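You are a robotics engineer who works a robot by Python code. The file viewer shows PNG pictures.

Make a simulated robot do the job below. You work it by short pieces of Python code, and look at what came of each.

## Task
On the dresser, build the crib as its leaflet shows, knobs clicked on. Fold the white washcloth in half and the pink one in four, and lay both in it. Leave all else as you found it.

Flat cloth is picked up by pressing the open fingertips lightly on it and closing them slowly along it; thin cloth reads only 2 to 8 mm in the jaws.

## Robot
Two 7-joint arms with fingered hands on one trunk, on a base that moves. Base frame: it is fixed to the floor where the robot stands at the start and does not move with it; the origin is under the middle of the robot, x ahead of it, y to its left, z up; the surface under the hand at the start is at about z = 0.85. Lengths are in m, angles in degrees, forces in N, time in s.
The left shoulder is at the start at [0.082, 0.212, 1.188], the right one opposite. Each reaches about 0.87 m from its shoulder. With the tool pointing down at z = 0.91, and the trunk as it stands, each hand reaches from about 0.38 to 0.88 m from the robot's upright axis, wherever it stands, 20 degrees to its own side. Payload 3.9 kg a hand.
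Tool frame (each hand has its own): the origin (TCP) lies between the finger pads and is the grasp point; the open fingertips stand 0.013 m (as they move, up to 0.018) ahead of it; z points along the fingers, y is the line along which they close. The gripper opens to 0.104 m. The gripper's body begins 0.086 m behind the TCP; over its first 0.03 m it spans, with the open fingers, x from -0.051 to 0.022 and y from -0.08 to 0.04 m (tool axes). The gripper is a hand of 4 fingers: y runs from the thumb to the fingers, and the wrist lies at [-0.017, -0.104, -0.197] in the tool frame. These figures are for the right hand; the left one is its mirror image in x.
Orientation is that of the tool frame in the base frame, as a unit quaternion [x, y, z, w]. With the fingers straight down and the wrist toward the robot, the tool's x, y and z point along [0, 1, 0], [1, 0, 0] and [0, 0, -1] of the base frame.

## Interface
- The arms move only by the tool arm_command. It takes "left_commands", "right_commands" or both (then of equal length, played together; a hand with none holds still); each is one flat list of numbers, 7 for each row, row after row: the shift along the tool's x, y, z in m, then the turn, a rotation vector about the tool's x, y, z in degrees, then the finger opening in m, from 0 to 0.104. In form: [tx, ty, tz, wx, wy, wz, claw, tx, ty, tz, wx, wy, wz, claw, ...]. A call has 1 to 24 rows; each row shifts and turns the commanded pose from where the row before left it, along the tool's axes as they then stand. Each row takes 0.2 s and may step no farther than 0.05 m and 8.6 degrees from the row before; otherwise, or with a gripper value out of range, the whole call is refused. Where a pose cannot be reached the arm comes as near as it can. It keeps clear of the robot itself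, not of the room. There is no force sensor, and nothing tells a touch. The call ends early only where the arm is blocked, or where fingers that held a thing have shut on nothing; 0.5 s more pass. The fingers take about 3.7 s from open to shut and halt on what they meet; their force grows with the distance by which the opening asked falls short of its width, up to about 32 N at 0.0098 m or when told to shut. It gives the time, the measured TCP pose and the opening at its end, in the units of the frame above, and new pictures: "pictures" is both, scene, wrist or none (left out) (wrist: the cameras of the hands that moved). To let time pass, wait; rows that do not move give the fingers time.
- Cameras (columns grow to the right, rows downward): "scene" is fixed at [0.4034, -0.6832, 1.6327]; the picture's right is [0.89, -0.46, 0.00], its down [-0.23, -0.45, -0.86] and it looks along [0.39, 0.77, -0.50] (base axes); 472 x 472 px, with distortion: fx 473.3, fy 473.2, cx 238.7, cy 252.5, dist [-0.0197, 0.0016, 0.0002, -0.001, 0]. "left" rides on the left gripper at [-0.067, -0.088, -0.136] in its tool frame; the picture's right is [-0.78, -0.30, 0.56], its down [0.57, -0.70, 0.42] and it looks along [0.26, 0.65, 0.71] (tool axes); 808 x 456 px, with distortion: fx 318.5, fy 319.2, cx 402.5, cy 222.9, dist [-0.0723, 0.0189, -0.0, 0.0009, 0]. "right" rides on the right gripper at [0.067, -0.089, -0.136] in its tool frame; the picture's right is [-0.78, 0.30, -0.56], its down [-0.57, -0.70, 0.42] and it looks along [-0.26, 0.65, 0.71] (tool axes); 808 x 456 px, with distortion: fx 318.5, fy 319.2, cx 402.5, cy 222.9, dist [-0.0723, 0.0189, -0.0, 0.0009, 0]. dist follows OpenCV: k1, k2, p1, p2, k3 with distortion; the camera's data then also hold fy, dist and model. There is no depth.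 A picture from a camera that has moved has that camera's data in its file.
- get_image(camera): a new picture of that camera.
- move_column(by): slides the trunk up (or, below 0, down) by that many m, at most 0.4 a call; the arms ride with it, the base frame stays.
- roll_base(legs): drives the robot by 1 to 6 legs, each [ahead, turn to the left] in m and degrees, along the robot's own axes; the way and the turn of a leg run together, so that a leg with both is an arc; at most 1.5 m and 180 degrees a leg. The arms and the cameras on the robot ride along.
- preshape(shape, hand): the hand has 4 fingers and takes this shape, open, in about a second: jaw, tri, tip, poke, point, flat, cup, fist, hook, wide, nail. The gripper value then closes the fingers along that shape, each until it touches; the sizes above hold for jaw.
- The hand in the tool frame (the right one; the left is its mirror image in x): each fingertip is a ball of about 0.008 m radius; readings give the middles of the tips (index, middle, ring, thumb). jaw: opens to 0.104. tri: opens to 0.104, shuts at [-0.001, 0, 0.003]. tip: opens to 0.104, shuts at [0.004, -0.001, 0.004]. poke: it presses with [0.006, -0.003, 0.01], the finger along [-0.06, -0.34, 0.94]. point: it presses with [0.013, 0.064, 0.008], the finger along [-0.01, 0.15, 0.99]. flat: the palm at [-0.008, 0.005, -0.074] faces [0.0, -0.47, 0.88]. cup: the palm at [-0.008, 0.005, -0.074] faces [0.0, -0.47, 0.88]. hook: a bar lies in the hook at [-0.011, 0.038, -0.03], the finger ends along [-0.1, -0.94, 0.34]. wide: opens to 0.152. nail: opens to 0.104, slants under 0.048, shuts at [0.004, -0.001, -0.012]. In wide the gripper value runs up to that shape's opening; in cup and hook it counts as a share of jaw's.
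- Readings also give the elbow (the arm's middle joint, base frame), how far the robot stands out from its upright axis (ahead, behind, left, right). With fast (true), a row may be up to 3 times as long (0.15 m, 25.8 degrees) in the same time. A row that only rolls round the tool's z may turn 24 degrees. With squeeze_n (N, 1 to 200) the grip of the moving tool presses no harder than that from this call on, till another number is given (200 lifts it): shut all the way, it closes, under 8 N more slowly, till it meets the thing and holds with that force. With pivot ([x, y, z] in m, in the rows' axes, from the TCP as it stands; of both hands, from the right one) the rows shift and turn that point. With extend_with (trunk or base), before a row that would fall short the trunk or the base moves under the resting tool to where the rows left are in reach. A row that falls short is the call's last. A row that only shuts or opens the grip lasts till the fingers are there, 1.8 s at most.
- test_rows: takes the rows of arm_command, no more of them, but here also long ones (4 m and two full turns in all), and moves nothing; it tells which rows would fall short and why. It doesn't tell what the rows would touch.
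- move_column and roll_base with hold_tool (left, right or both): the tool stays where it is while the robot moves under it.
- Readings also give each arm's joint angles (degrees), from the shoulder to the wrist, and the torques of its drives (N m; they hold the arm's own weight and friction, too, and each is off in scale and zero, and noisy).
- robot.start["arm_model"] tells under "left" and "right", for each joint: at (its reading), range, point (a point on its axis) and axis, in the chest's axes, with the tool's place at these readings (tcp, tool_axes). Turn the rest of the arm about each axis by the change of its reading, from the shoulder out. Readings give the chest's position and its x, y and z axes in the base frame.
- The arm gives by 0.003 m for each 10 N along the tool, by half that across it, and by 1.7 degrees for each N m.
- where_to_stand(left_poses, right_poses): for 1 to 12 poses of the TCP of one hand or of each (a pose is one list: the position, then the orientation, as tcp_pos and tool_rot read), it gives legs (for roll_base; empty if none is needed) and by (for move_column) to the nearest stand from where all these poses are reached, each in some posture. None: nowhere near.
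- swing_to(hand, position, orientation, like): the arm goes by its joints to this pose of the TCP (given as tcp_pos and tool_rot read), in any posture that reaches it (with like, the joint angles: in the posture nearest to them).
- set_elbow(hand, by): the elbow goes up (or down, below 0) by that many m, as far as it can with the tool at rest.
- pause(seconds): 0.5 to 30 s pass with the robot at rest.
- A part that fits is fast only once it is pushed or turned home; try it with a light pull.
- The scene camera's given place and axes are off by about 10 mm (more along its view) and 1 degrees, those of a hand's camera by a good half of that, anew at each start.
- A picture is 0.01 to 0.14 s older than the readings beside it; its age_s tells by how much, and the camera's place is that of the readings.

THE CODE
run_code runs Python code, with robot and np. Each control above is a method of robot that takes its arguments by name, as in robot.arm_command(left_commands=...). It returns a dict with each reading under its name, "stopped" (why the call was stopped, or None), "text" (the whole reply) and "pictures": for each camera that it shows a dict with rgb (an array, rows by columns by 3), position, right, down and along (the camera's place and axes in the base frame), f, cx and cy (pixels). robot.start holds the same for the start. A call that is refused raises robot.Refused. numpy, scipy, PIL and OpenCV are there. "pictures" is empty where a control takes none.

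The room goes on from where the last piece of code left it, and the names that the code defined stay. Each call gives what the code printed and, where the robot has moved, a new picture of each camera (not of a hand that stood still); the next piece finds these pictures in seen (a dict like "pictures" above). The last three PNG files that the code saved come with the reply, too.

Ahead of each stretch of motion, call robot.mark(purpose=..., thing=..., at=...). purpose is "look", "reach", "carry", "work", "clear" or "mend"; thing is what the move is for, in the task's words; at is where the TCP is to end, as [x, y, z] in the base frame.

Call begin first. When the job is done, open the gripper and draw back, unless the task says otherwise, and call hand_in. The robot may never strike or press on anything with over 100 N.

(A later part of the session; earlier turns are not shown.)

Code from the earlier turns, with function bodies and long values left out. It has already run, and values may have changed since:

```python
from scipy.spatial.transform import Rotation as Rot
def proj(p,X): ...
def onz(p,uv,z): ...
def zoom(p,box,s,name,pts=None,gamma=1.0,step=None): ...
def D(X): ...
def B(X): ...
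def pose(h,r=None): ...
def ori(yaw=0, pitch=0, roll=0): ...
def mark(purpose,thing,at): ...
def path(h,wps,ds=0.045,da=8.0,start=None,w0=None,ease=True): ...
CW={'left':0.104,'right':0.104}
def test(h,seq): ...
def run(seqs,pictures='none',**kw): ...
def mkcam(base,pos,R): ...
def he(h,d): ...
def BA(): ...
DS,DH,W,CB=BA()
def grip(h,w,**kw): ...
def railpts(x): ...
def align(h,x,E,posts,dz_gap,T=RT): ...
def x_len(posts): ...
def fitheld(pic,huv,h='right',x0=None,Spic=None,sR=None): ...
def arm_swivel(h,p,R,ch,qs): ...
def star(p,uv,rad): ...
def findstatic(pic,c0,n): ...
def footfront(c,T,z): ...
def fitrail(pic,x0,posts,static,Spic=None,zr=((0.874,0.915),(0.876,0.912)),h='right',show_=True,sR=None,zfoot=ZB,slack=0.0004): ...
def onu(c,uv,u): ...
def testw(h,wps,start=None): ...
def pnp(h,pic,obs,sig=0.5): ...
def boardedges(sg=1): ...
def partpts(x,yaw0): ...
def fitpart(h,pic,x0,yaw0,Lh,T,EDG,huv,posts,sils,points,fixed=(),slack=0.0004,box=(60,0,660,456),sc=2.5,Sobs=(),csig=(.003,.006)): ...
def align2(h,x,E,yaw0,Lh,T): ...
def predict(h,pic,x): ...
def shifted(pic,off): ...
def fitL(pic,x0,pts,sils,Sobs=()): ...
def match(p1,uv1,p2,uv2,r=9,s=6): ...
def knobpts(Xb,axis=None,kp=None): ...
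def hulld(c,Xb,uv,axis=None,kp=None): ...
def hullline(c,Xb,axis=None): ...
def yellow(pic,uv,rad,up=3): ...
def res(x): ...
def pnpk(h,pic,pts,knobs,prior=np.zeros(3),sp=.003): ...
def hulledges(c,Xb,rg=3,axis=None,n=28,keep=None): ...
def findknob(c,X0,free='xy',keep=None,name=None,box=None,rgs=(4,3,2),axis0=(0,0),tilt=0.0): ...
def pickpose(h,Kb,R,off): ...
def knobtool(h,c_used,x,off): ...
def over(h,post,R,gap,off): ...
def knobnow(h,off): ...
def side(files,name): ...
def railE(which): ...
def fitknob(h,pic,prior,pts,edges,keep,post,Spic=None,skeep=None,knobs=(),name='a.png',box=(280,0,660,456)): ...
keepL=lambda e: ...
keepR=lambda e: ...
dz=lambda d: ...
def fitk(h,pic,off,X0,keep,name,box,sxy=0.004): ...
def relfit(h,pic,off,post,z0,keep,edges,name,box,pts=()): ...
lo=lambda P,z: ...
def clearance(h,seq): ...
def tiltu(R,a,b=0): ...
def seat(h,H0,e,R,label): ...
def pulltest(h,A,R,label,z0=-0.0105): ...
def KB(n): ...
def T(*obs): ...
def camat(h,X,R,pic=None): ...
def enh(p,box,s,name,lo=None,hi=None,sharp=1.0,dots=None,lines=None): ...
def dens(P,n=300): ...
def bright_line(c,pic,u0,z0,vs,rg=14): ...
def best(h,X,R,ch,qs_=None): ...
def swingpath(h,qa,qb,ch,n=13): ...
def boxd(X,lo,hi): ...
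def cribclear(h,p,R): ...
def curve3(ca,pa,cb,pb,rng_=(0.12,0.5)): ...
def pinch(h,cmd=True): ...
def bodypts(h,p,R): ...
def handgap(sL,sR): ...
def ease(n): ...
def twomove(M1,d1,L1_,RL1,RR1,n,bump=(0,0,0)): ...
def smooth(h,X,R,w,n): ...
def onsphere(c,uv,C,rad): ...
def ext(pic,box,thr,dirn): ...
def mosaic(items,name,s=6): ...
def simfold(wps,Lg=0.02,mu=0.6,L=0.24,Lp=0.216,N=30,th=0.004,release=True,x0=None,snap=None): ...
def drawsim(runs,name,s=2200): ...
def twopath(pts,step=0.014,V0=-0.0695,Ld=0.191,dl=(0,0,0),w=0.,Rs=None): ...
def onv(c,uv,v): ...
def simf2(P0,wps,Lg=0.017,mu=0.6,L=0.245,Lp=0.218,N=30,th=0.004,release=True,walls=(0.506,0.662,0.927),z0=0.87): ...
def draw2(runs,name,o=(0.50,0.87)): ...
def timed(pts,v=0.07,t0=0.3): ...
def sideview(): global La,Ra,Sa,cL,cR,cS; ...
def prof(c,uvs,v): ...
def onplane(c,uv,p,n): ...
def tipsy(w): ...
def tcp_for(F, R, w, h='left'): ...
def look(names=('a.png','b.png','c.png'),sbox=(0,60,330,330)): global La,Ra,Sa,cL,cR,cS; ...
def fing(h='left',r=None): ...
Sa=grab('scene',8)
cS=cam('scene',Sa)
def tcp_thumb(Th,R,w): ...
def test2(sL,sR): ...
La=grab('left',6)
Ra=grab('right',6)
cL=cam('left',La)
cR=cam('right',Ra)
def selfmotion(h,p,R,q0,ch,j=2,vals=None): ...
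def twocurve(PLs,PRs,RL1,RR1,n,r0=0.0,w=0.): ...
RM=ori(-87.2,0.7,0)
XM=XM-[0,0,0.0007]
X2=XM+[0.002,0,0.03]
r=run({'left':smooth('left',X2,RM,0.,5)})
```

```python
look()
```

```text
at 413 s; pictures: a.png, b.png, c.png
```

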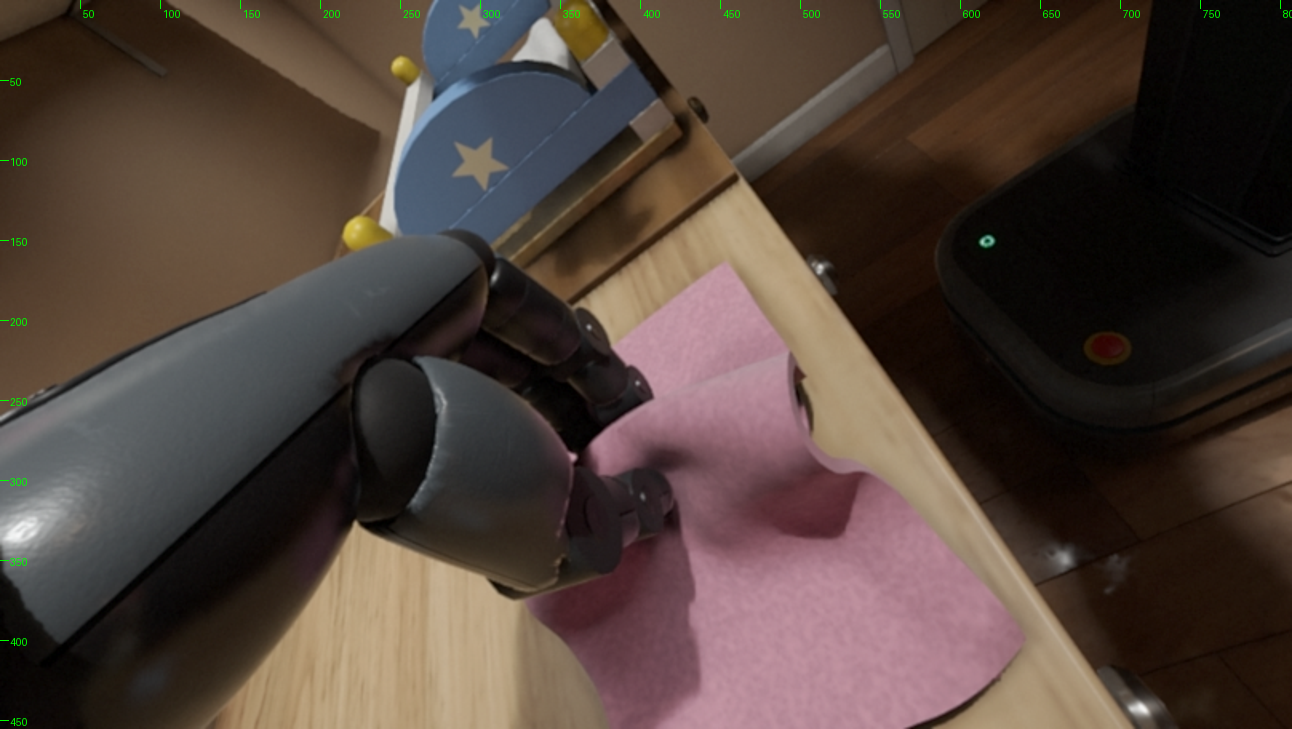

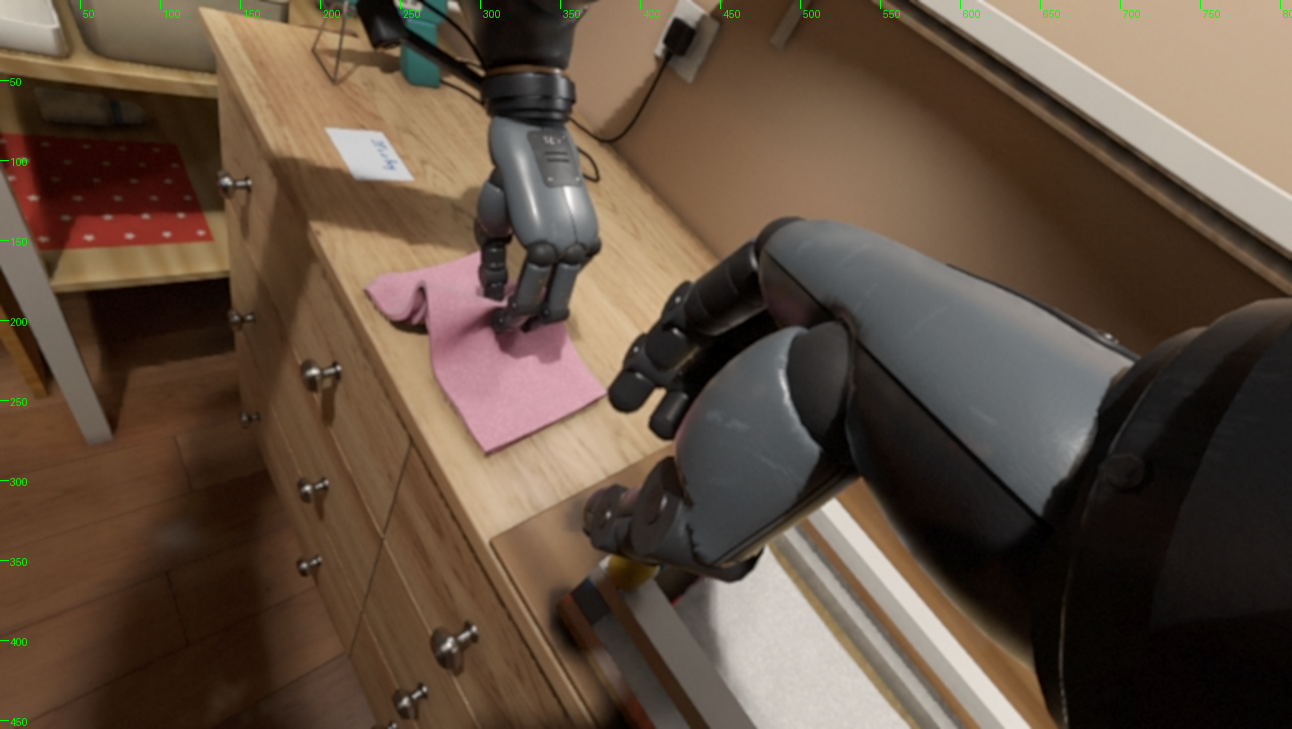

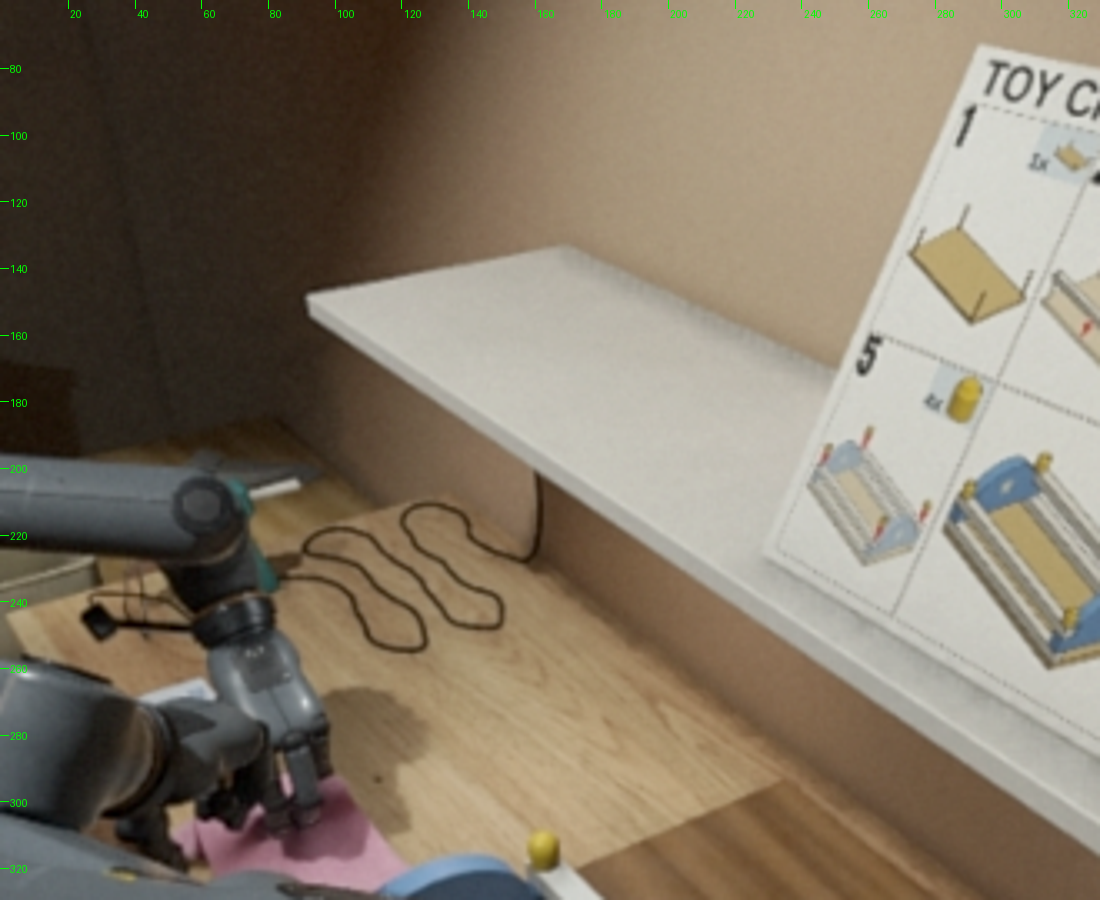

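```python
X=(0.562,0.2975,1.03)
s=smooth('left',X,RM,0.0,9)
print(CW, test('left',s))
mark('work','pink washcloth',X)
r=run({'left':s})
look(sbox=(0,180,200,380))
```

```text
{'left': 0.0, 'right': 0.03} every row is in reach
left at [0.5594 0.2982 1.0288] err mm [-2.6  0.7 -1.2] deg [ 0.01  0.08 -0.06] w 0.0093 q [23.1, 71.6, -28.0, 99.8, 108.6, -71.9, -69.0] elb [0.23 0.47 1.28] t 414.8
at 416 s; pictures: scene, left, a.png, b.png, c.png
```

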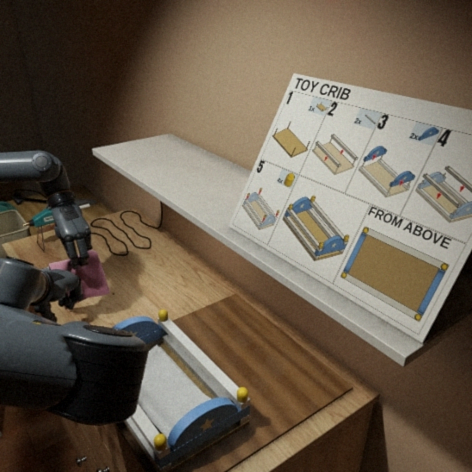

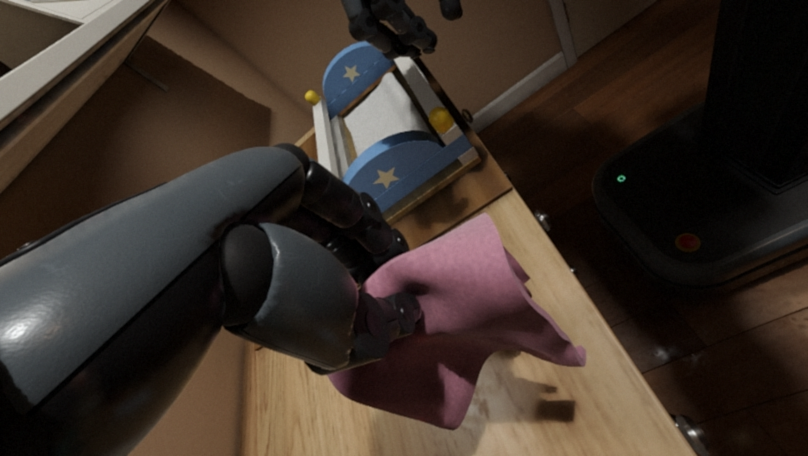

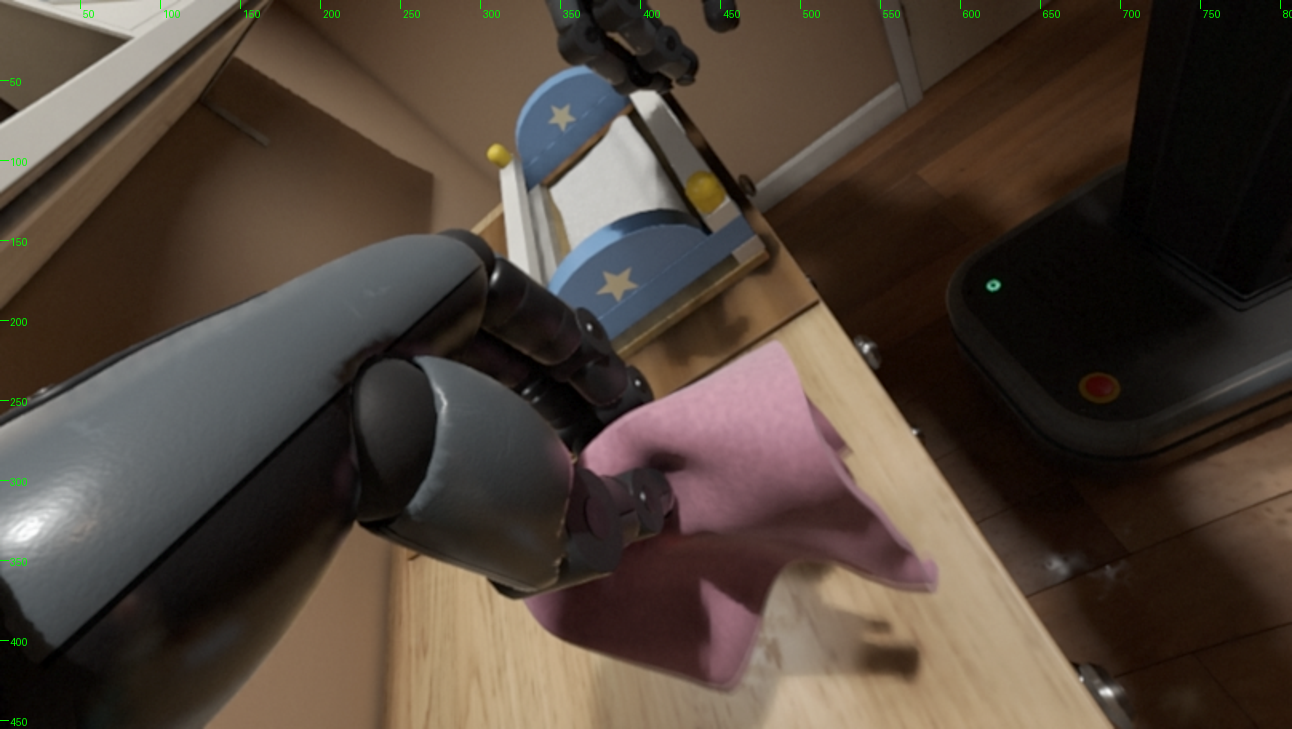

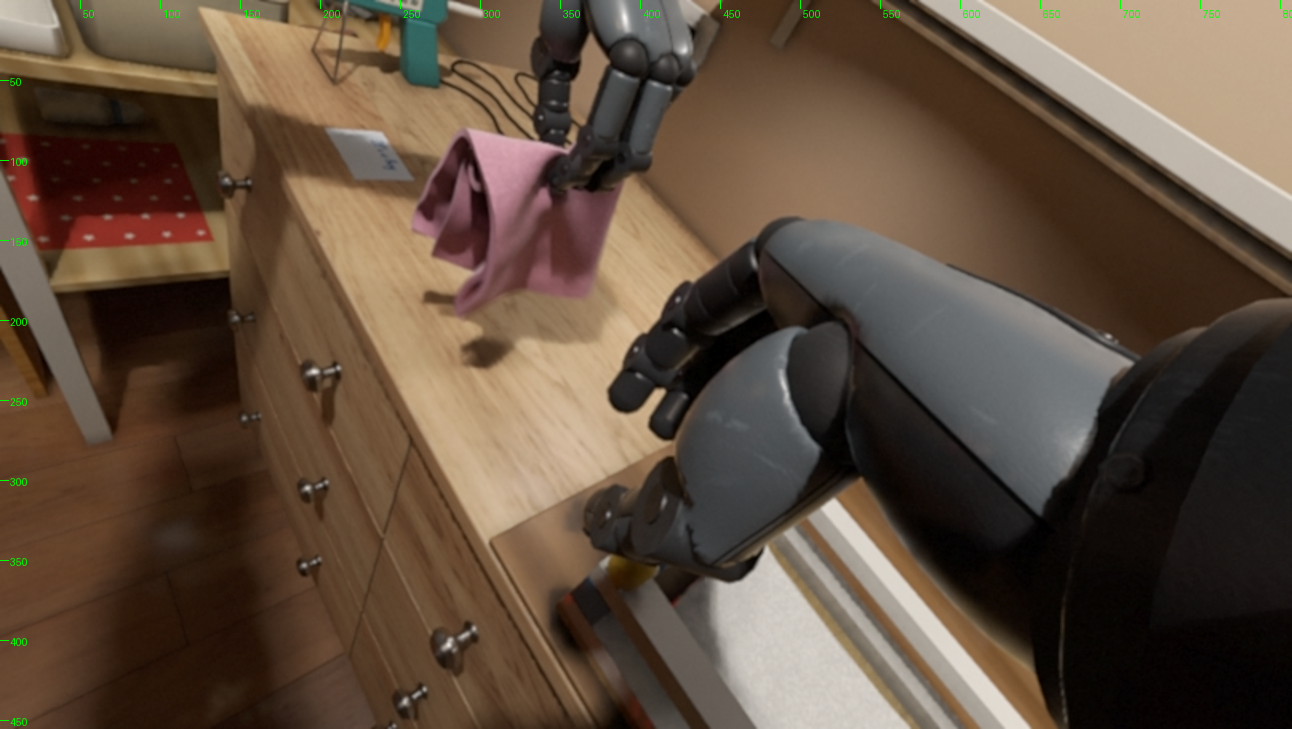

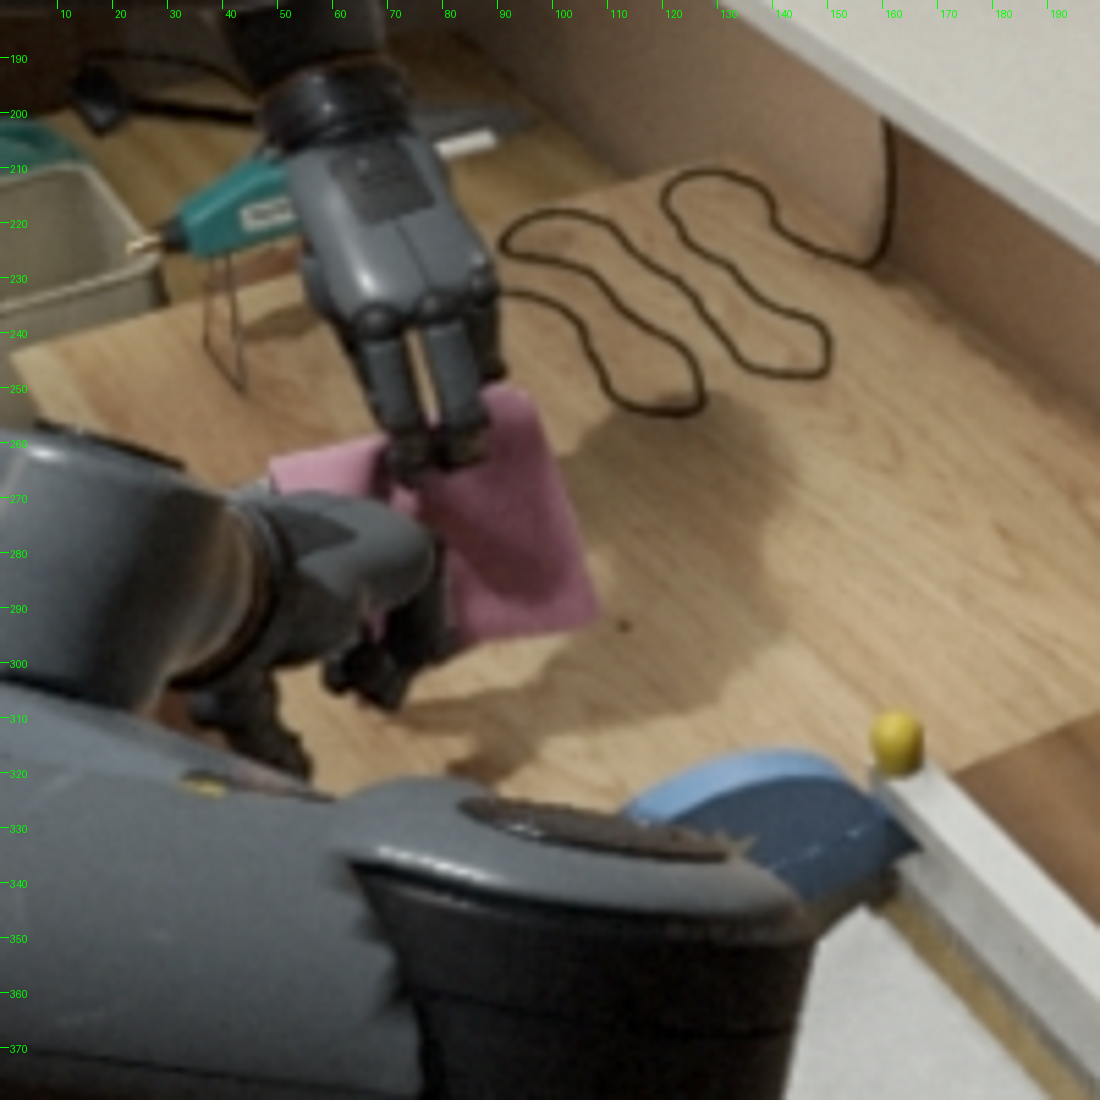

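```python
zoom(Ra,(240,60,410,220),6.5,'a.png',gamma=.7)
zoom(La,(310,190,610,450),4,'b.png',gamma=.7)
print(D(cR['position']),D(cL['position']),D(cS['position']))
```

```text
[0.34133546 0.07456997 1.16966578] [0.48792492 0.37824098 1.15832763] [ 0.28480274 -0.73701308  1.63710992]
at 416 s; pictures: a.png, b.png
```

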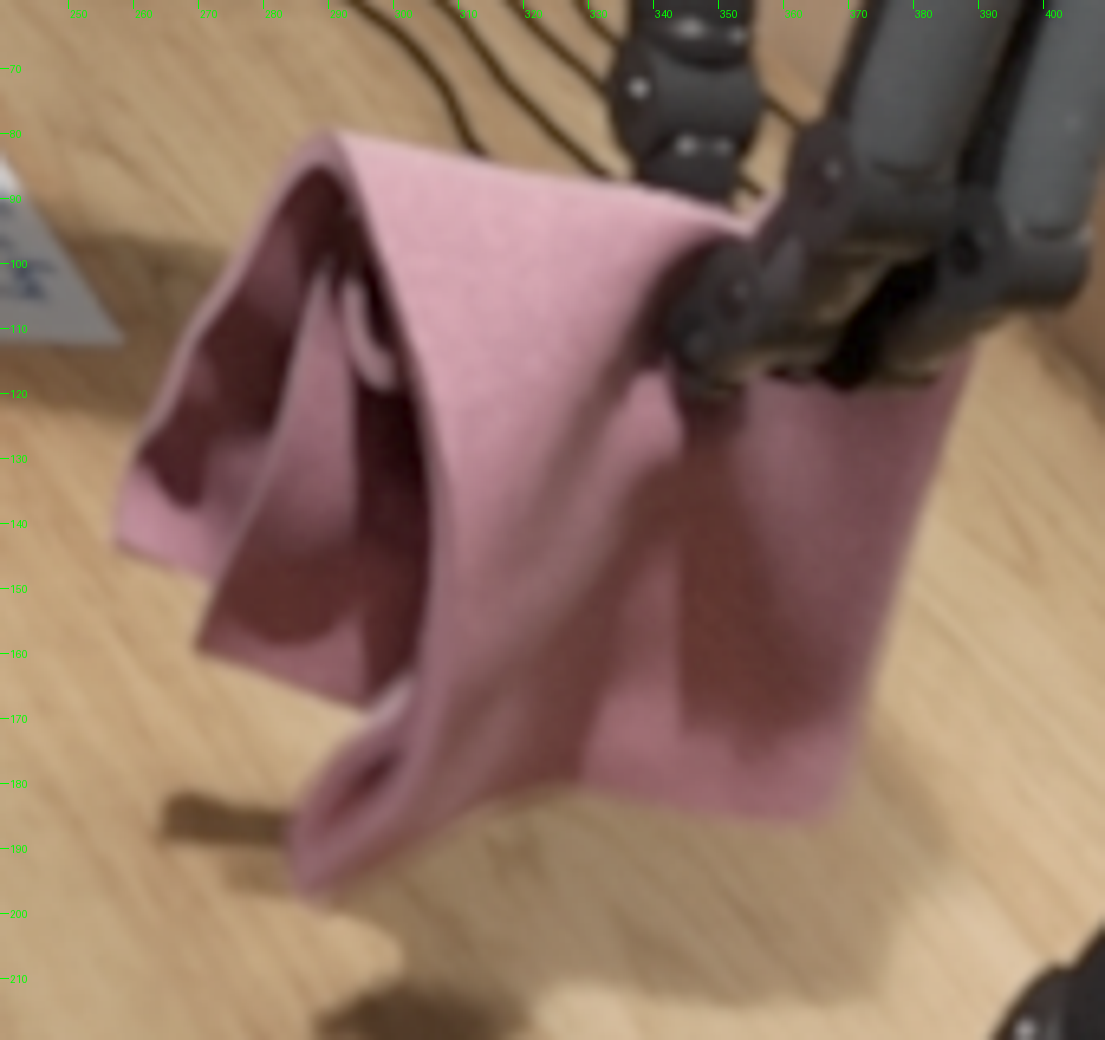

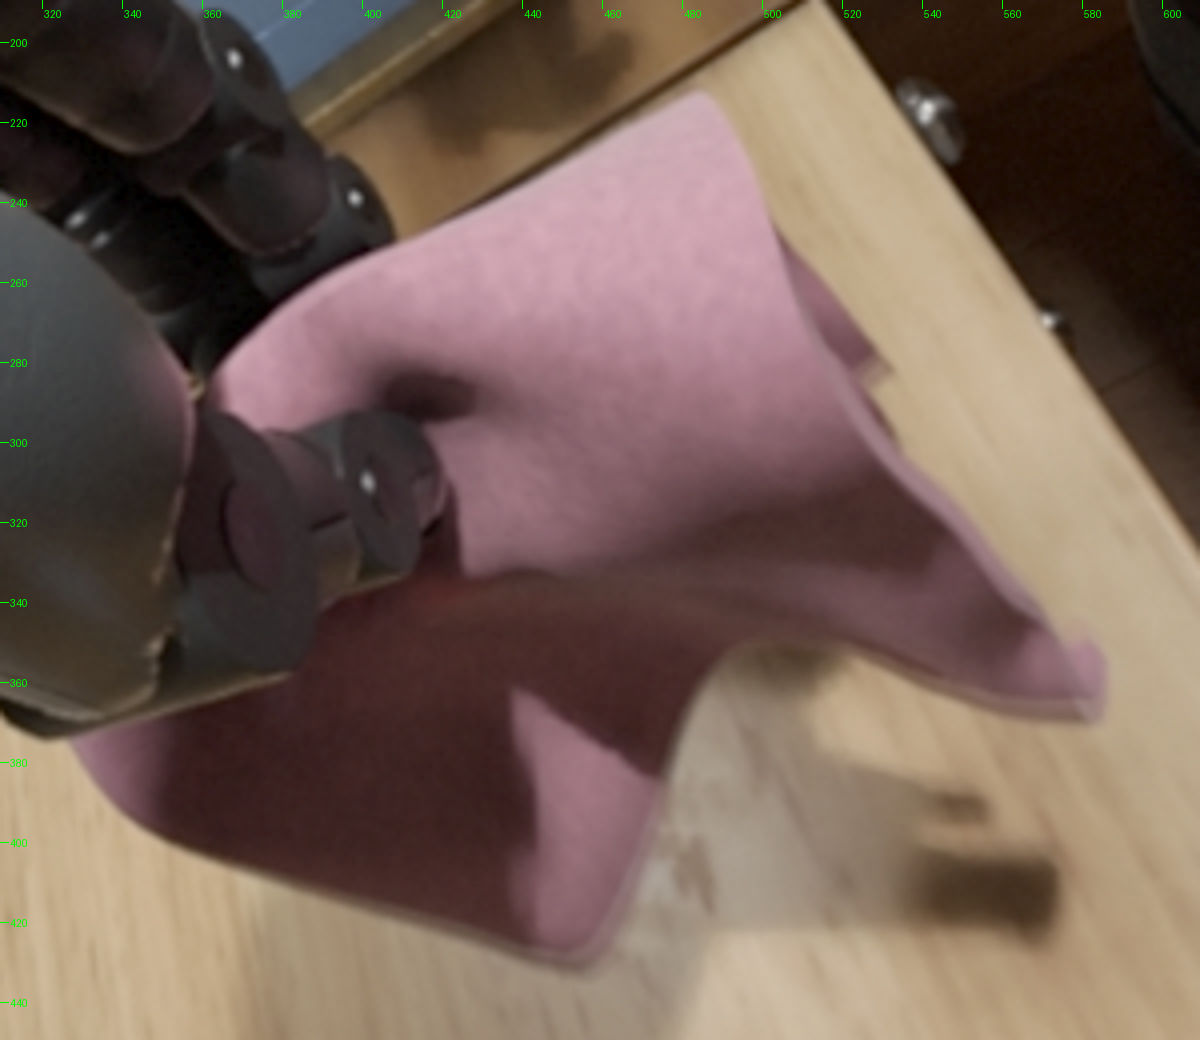

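```python
T((cR,(290,80)),(cL,(485,213)),(cS,(49,263)))
T((cR,(258,143)),(cL,(583,368)))
T((cR,(367,186)),(cS,(109,294)))
T((cR,(286,197)),(cL,(531,282)))
T((cR,(270,159)),(cL,(531,282)))
for z in (0.90,0.91,0.92,0.93,0.94): print(z, D(onz(cL,np.array((455,430.)),z)).round(3), D(onz(cR,np.array((270,159.)),z)).round(3), D(onz(cR,np.array((286,197.)),z)).round(3))
print(fing('left'))
for v in (0.29,0.3,0.31): print(onv(cS,(94,250),v).round(3))
```

```text
[0.4951 0.2989 1.0439] [[8.6, 0.0], [10.6, 1.6], [-1.2, 0.4]]
[0.5032 0.3495 0.9354] [[1.3, 0.2], [2.6, 0.1]]
[0.6213 0.2759 0.9152] [[-0.3, 0.7], [0.0, -0.4]]
[0.5064 0.2808 0.9176] [[0.2, -0.0], [0.3, -0.0]]
[0.4969 0.2997 0.9561] [[7.6, 0.0], [12.3, -0.7]]
0.9 [0.613 0.349 0.9  ] [0.528 0.36  0.9  ] [0.518 0.295 0.9  ]
0.91 [0.608 0.35  0.91 ] [0.521 0.35  0.91 ] [0.511 0.287 0.91 ]
0.92 [0.603 0.351 0.92 ] [0.514 0.339 0.92 ] [0.505 0.279 0.92 ]
0.93 [0.598 0.352 0.93 ] [0.507 0.328 0.93 ] [0.498 0.271 0.93 ]
0.94 [0.594 0.354 0.94 ] [0.5   0.318 0.94 ] [0.492 0.263 0.94 ]
(array([0.56154372, 0.2859434 , 1.02544539]), array([0.55873546, 0.30601294, 1.02790748]))
[0.607 0.29  1.046]
[0.61 0.3  1.04]
[0.613 0.31  1.034]
at 416 s; pictures: none, as the robot has not moved
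```

```python
def Rv(th): 
    return Rot.from_rotvec(B([0,1,0])*np.radians(th))
RL1=Rv(6)*ori(-87.5,-28,0)
sL=path('left',[((0.575,0.21,1.09),Rv(1.5)*ori(-87.3,-4,0),0.0),((0.592,0.10,1.105),Rv(3)*ori(-87.4,-10,0),0.0),((0.601,0.0,1.09),Rv(5)*ori(-87.5,-21,0),0.0),((0.602,-0.025,1.04),RL1,0.0)],ds=0.03,da=5)
RP=ori(32,8,5)
sR=path('right',[((0.43,-0.08,1.06),ori(33,9,8),0.03),((0.42,-0.25,1.06),RP,0.03)],ds=0.04)
n=max(len(sL),len(sR)); print(len(sL),len(sR))
sRp=sR+[sR[-1]]*(n-len(sR)); sLp=sL+[sL[-1]]*(n-len(sL))
print(test2(sLp,sRp)); print('gap',handgap(sLp,sRp),'shelf',clearance('left',sL))
for a in sL: print(D(a[0]).round(3))
# where would the crib show in the right camera
pc,Rc=he('right',DH['right']); p,R=sR[-1][0],sR[-1][1]
cP=mkcam(Ra,p+R.apply(pc),R*Rc)
print(proj(cP,B([[0.53,0.03,0.9],[0.65,0.03,0.88],[0.53,-0.12,0.9],[0.65,-0.12,0.88],[0.6,-0.025,1.04]])).round(0))
```

```text
13 10
every row is in reach
gap 0.128 shelf 0.03
[0.565 0.275 1.051]
[0.569 0.252 1.07 ]
[0.572 0.228 1.084]
[0.576 0.202 1.092]
[0.581 0.174 1.098]
[0.586 0.145 1.102]
[0.59  0.116 1.105]
[0.593 0.087 1.105]
[0.597 0.055 1.102]
[0.599 0.025 1.097]
[6.010e-01 1.000e-03 1.091e+00]
[ 0.602 -0.014  1.072]
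[ 0.602 -0.025  1.04 ]
[[266. 132.]
 [330. 137.]
 [324. 218.]
 [382. 207.]
 [373.  72.]]
at 417 s; pictures: scene
```

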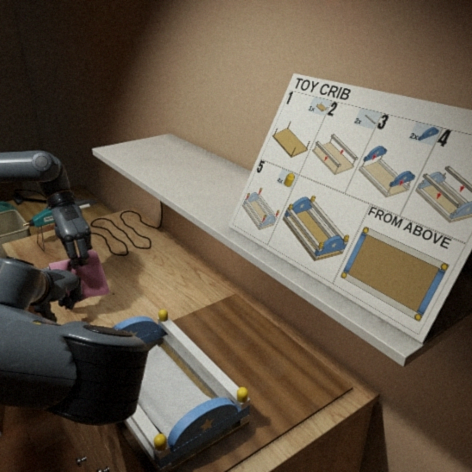

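```python
mark('carry','pink washcloth',(0.602,-0.025,1.04))
r=run({'left':sLp,'right':sRp})
look(sbox=(60,240,300,472))
```

```text
left at [ 0.6002 -0.024   1.0394] err mm [-1.8  1.  -0.6] deg [-0.3  -0.2   0.34] w 0.006 q [65.3, 24.1, -63.4, 81.0, 77.1, -85.3, -22.0] elb [0.42 0.25 1.27] t 420.4
right at [ 0.42   -0.2498  1.0606] err mm [0.  0.2 0.6] deg [-0.12  0.31 -0.28] w 0.0285 q [83.2, 119.0, -136.1, 138.5, -35.3, -1.5, 105.8] elb [ 0.11 -0.51  1.45] t 420.4
at 422 s; pictures: scene, right, left, a.png, b.png, c.png
```

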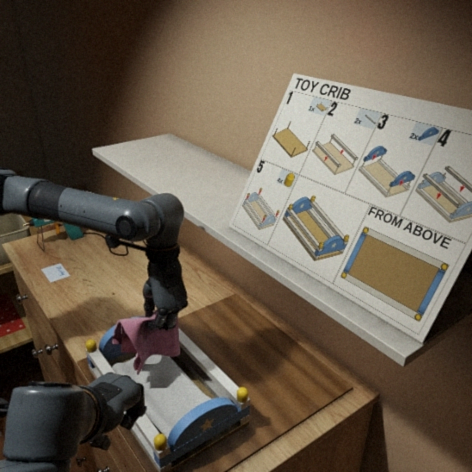

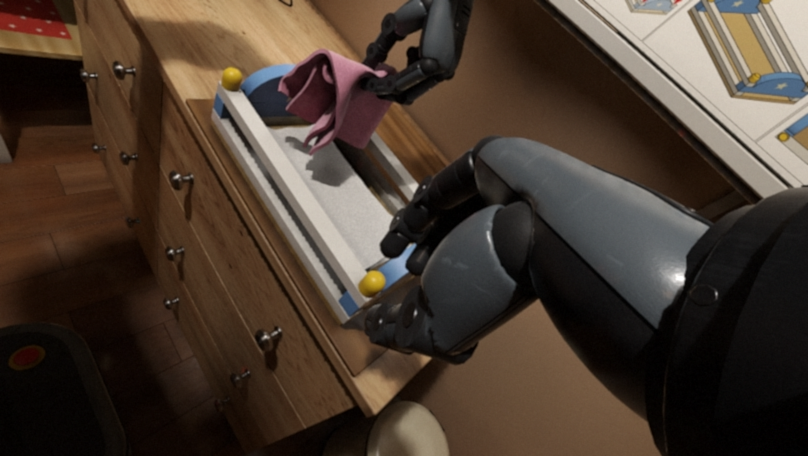

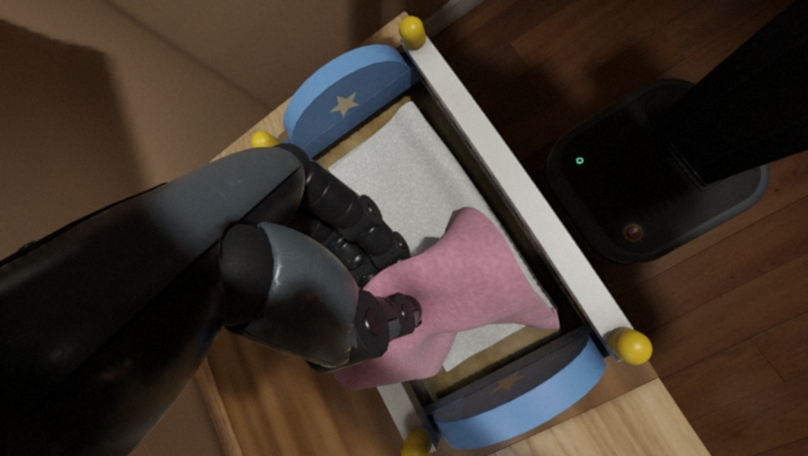

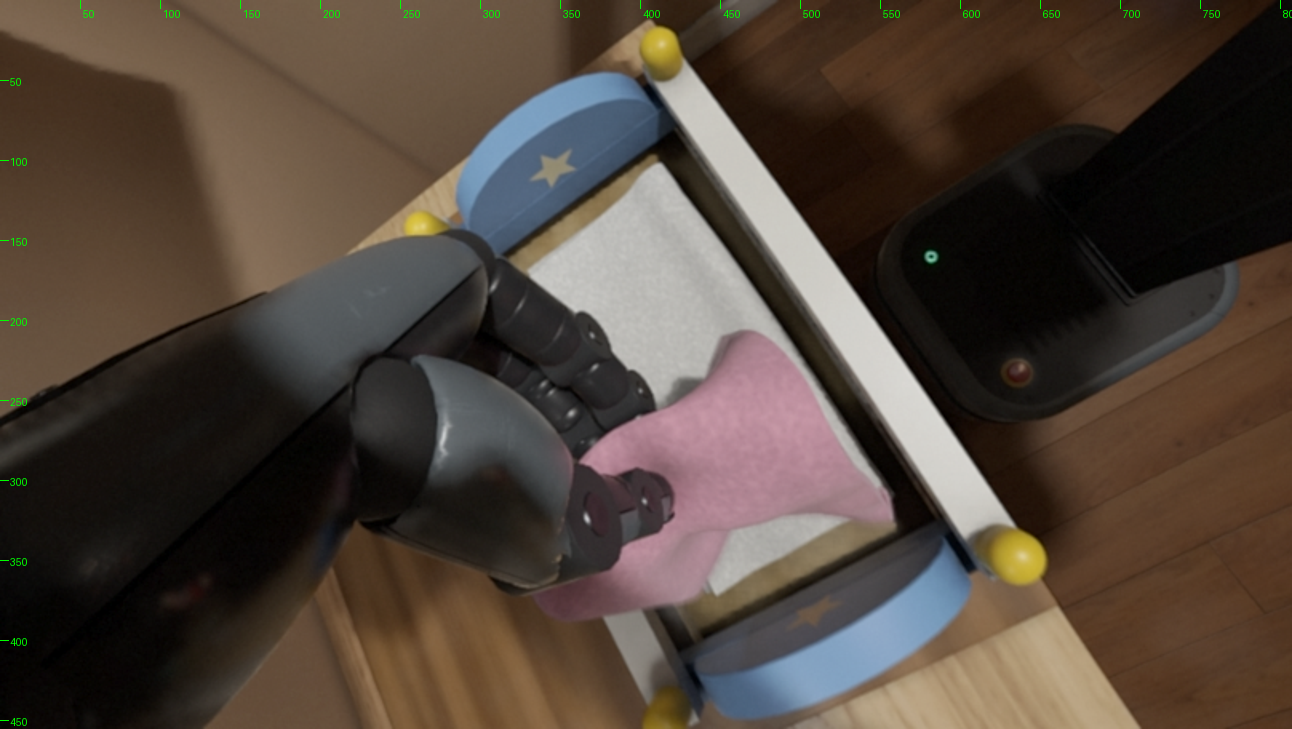

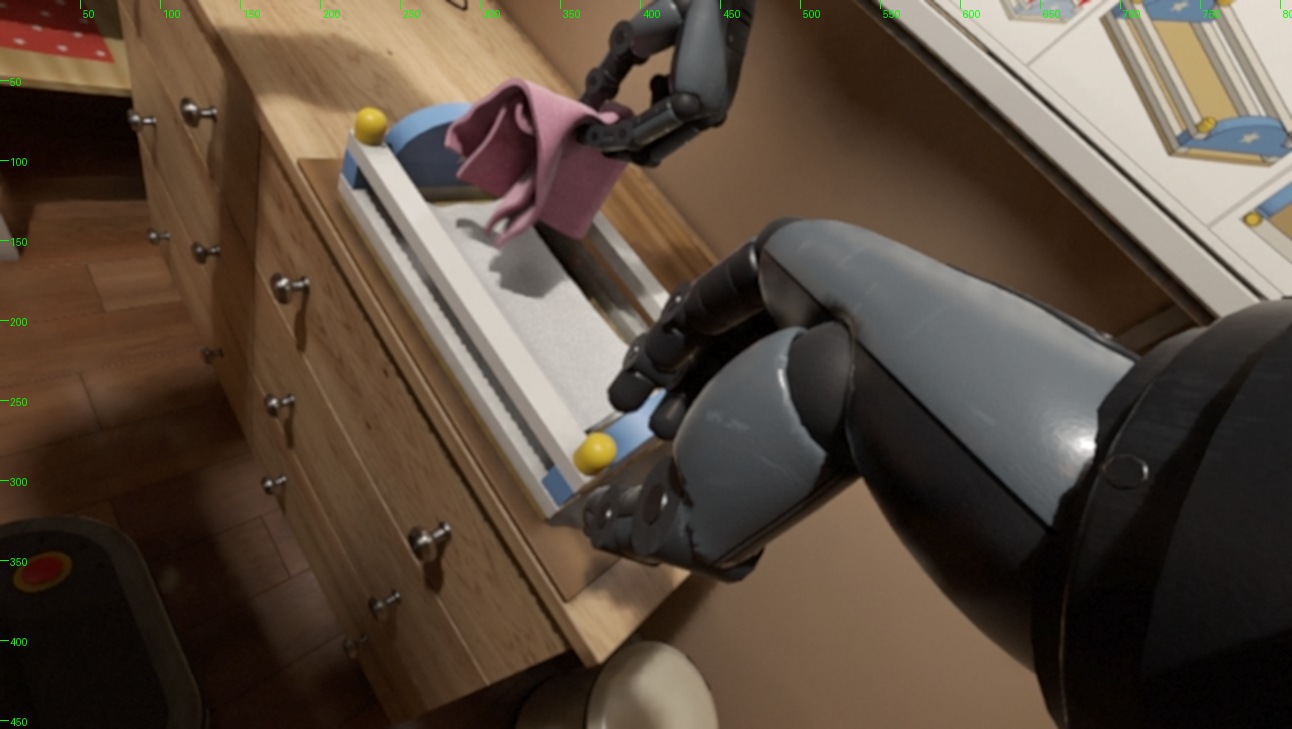

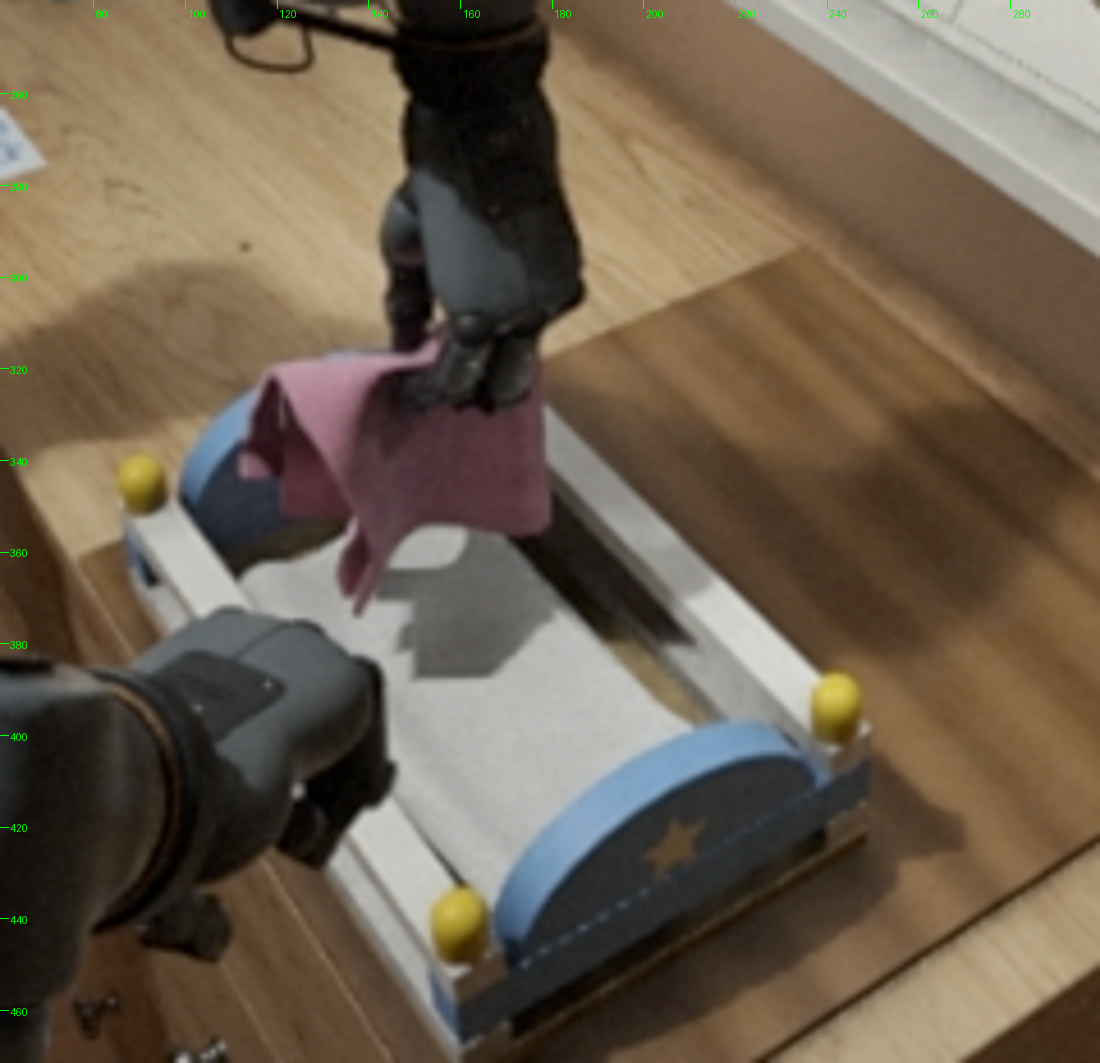

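```python
zoom(Ra,(265,35,415,170),7,'a.png',gamma=.7)
zoom(La,(310,190,610,450),4,'b.png',gamma=.7)
zoom(Sa,(100,300,195,385),11,'c.png',gamma=.7)
```

```text
at 422 s; pictures: a.png, b.png, c.png
```

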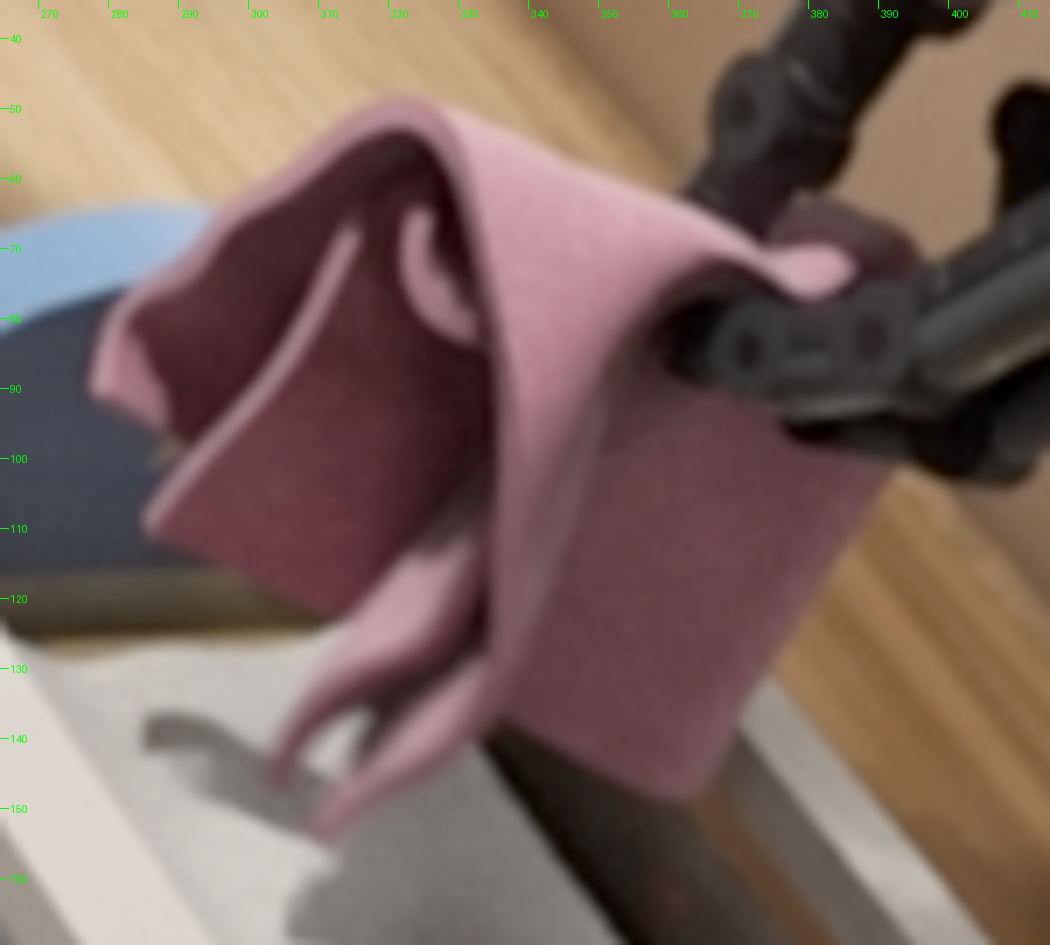

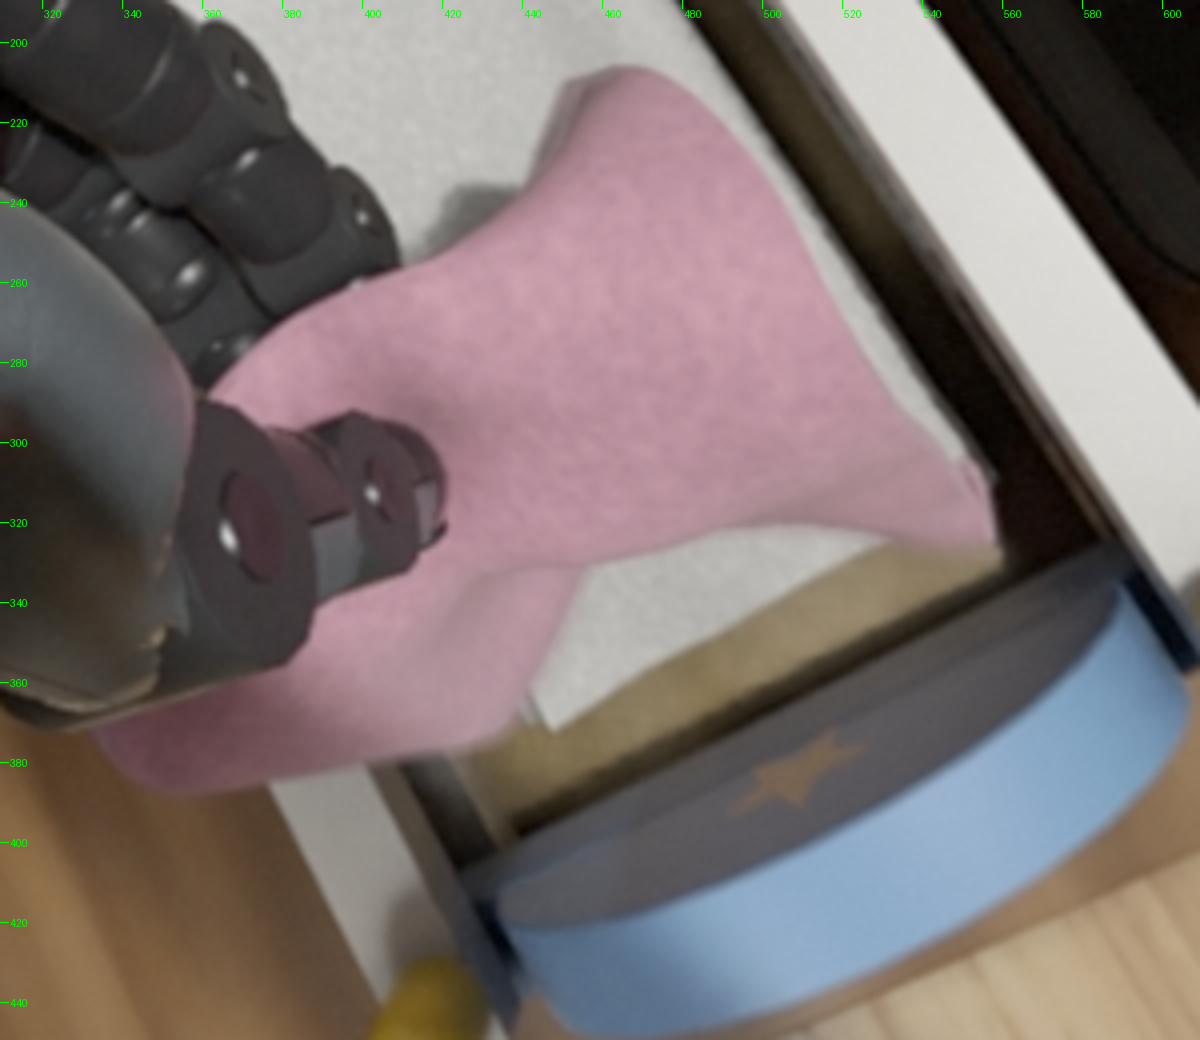

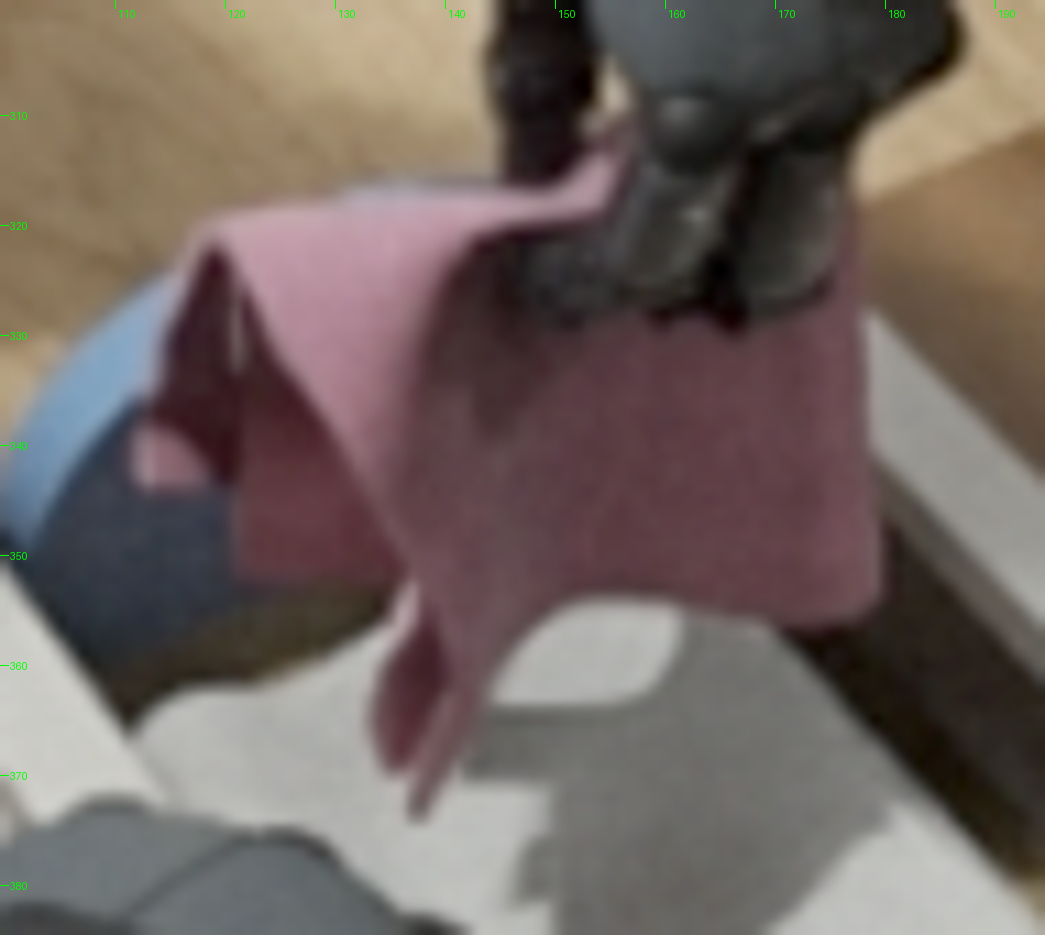

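```python
print('ridge near');T((cR,(323,49)),(cS,(119,319.5)))
print('+v outer');T((cR,(278,90)),(cS,(112.5,344)),(cL,(558,325)))
print('+v inner');T((cR,(285,109)),(cS,(121,352)))
print('-v inner');T((cR,(303,147)),(cS,(136,369.5)))
print('-v outer');T((cR,(311,154)),(cS,(137.5,374)))
print('-v far');T((cR,(363,148)),(cS,(178.5,355.5)))
print('-v mid');T((cR,(336,137)),(cS,(153,354)))
for z in (0.93,0.94,0.95): print(D(onz(cL,np.array((434,374.)),z)).round(3))
print('knobs');T((cR,(232,78)),(cL,(631,346)),(cS,(90.5,344)))
T((cR,(372,283)),(cL,(412,31)),(cS,(160,441)))
print(fing('left'))
```

```text
ridge near
[ 0.5407 -0.0018  1.0442] [[-0.3, -1.1], [0.4, 0.4]]
+v outer
[0.5355 0.0424 0.9558] [[-2.8, -0.3], [1.1, -1.0], [-1.7, -2.4]]
+v inner
[0.5404 0.0193 0.9447] [[0.0, 0.2], [-0.1, -0.1]]
-v inner
[ 0.5518 -0.0226  0.9192] [[-0.0, -0.4], [0.1, 0.2]]
-v outer
[ 0.5444 -0.047   0.9312] [[-0.0, 0.2], [-0.0, -0.1]]
-v far
[ 0.6433 -0.0427  0.9241] [[-0.0, 0.4], [-0.1, -0.2]]
-v mid
[ 0.5918 -0.0288  0.9422] [[-0.0, -2.2], [0.4, 1.3]]
[0.64  0.041 0.93 ]
[0.636 0.038 0.94 ]
[0.633 0.036 0.95 ]
knobs
[0.4998 0.0824 0.9423] [[-1.1, -1.3], [0.5, -0.3], [0.9, 0.4]]
[ 0.4998 -0.2263  0.9425] [[0.7, 0.3], [1.3, 0.1], [0.3, -0.3]]
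(array([ 0.60103985, -0.03149096,  1.03155028]), array([ 0.60003688, -0.01510662,  1.04197309]))
at 422 s; pictures: none, as the robot has not moved
```

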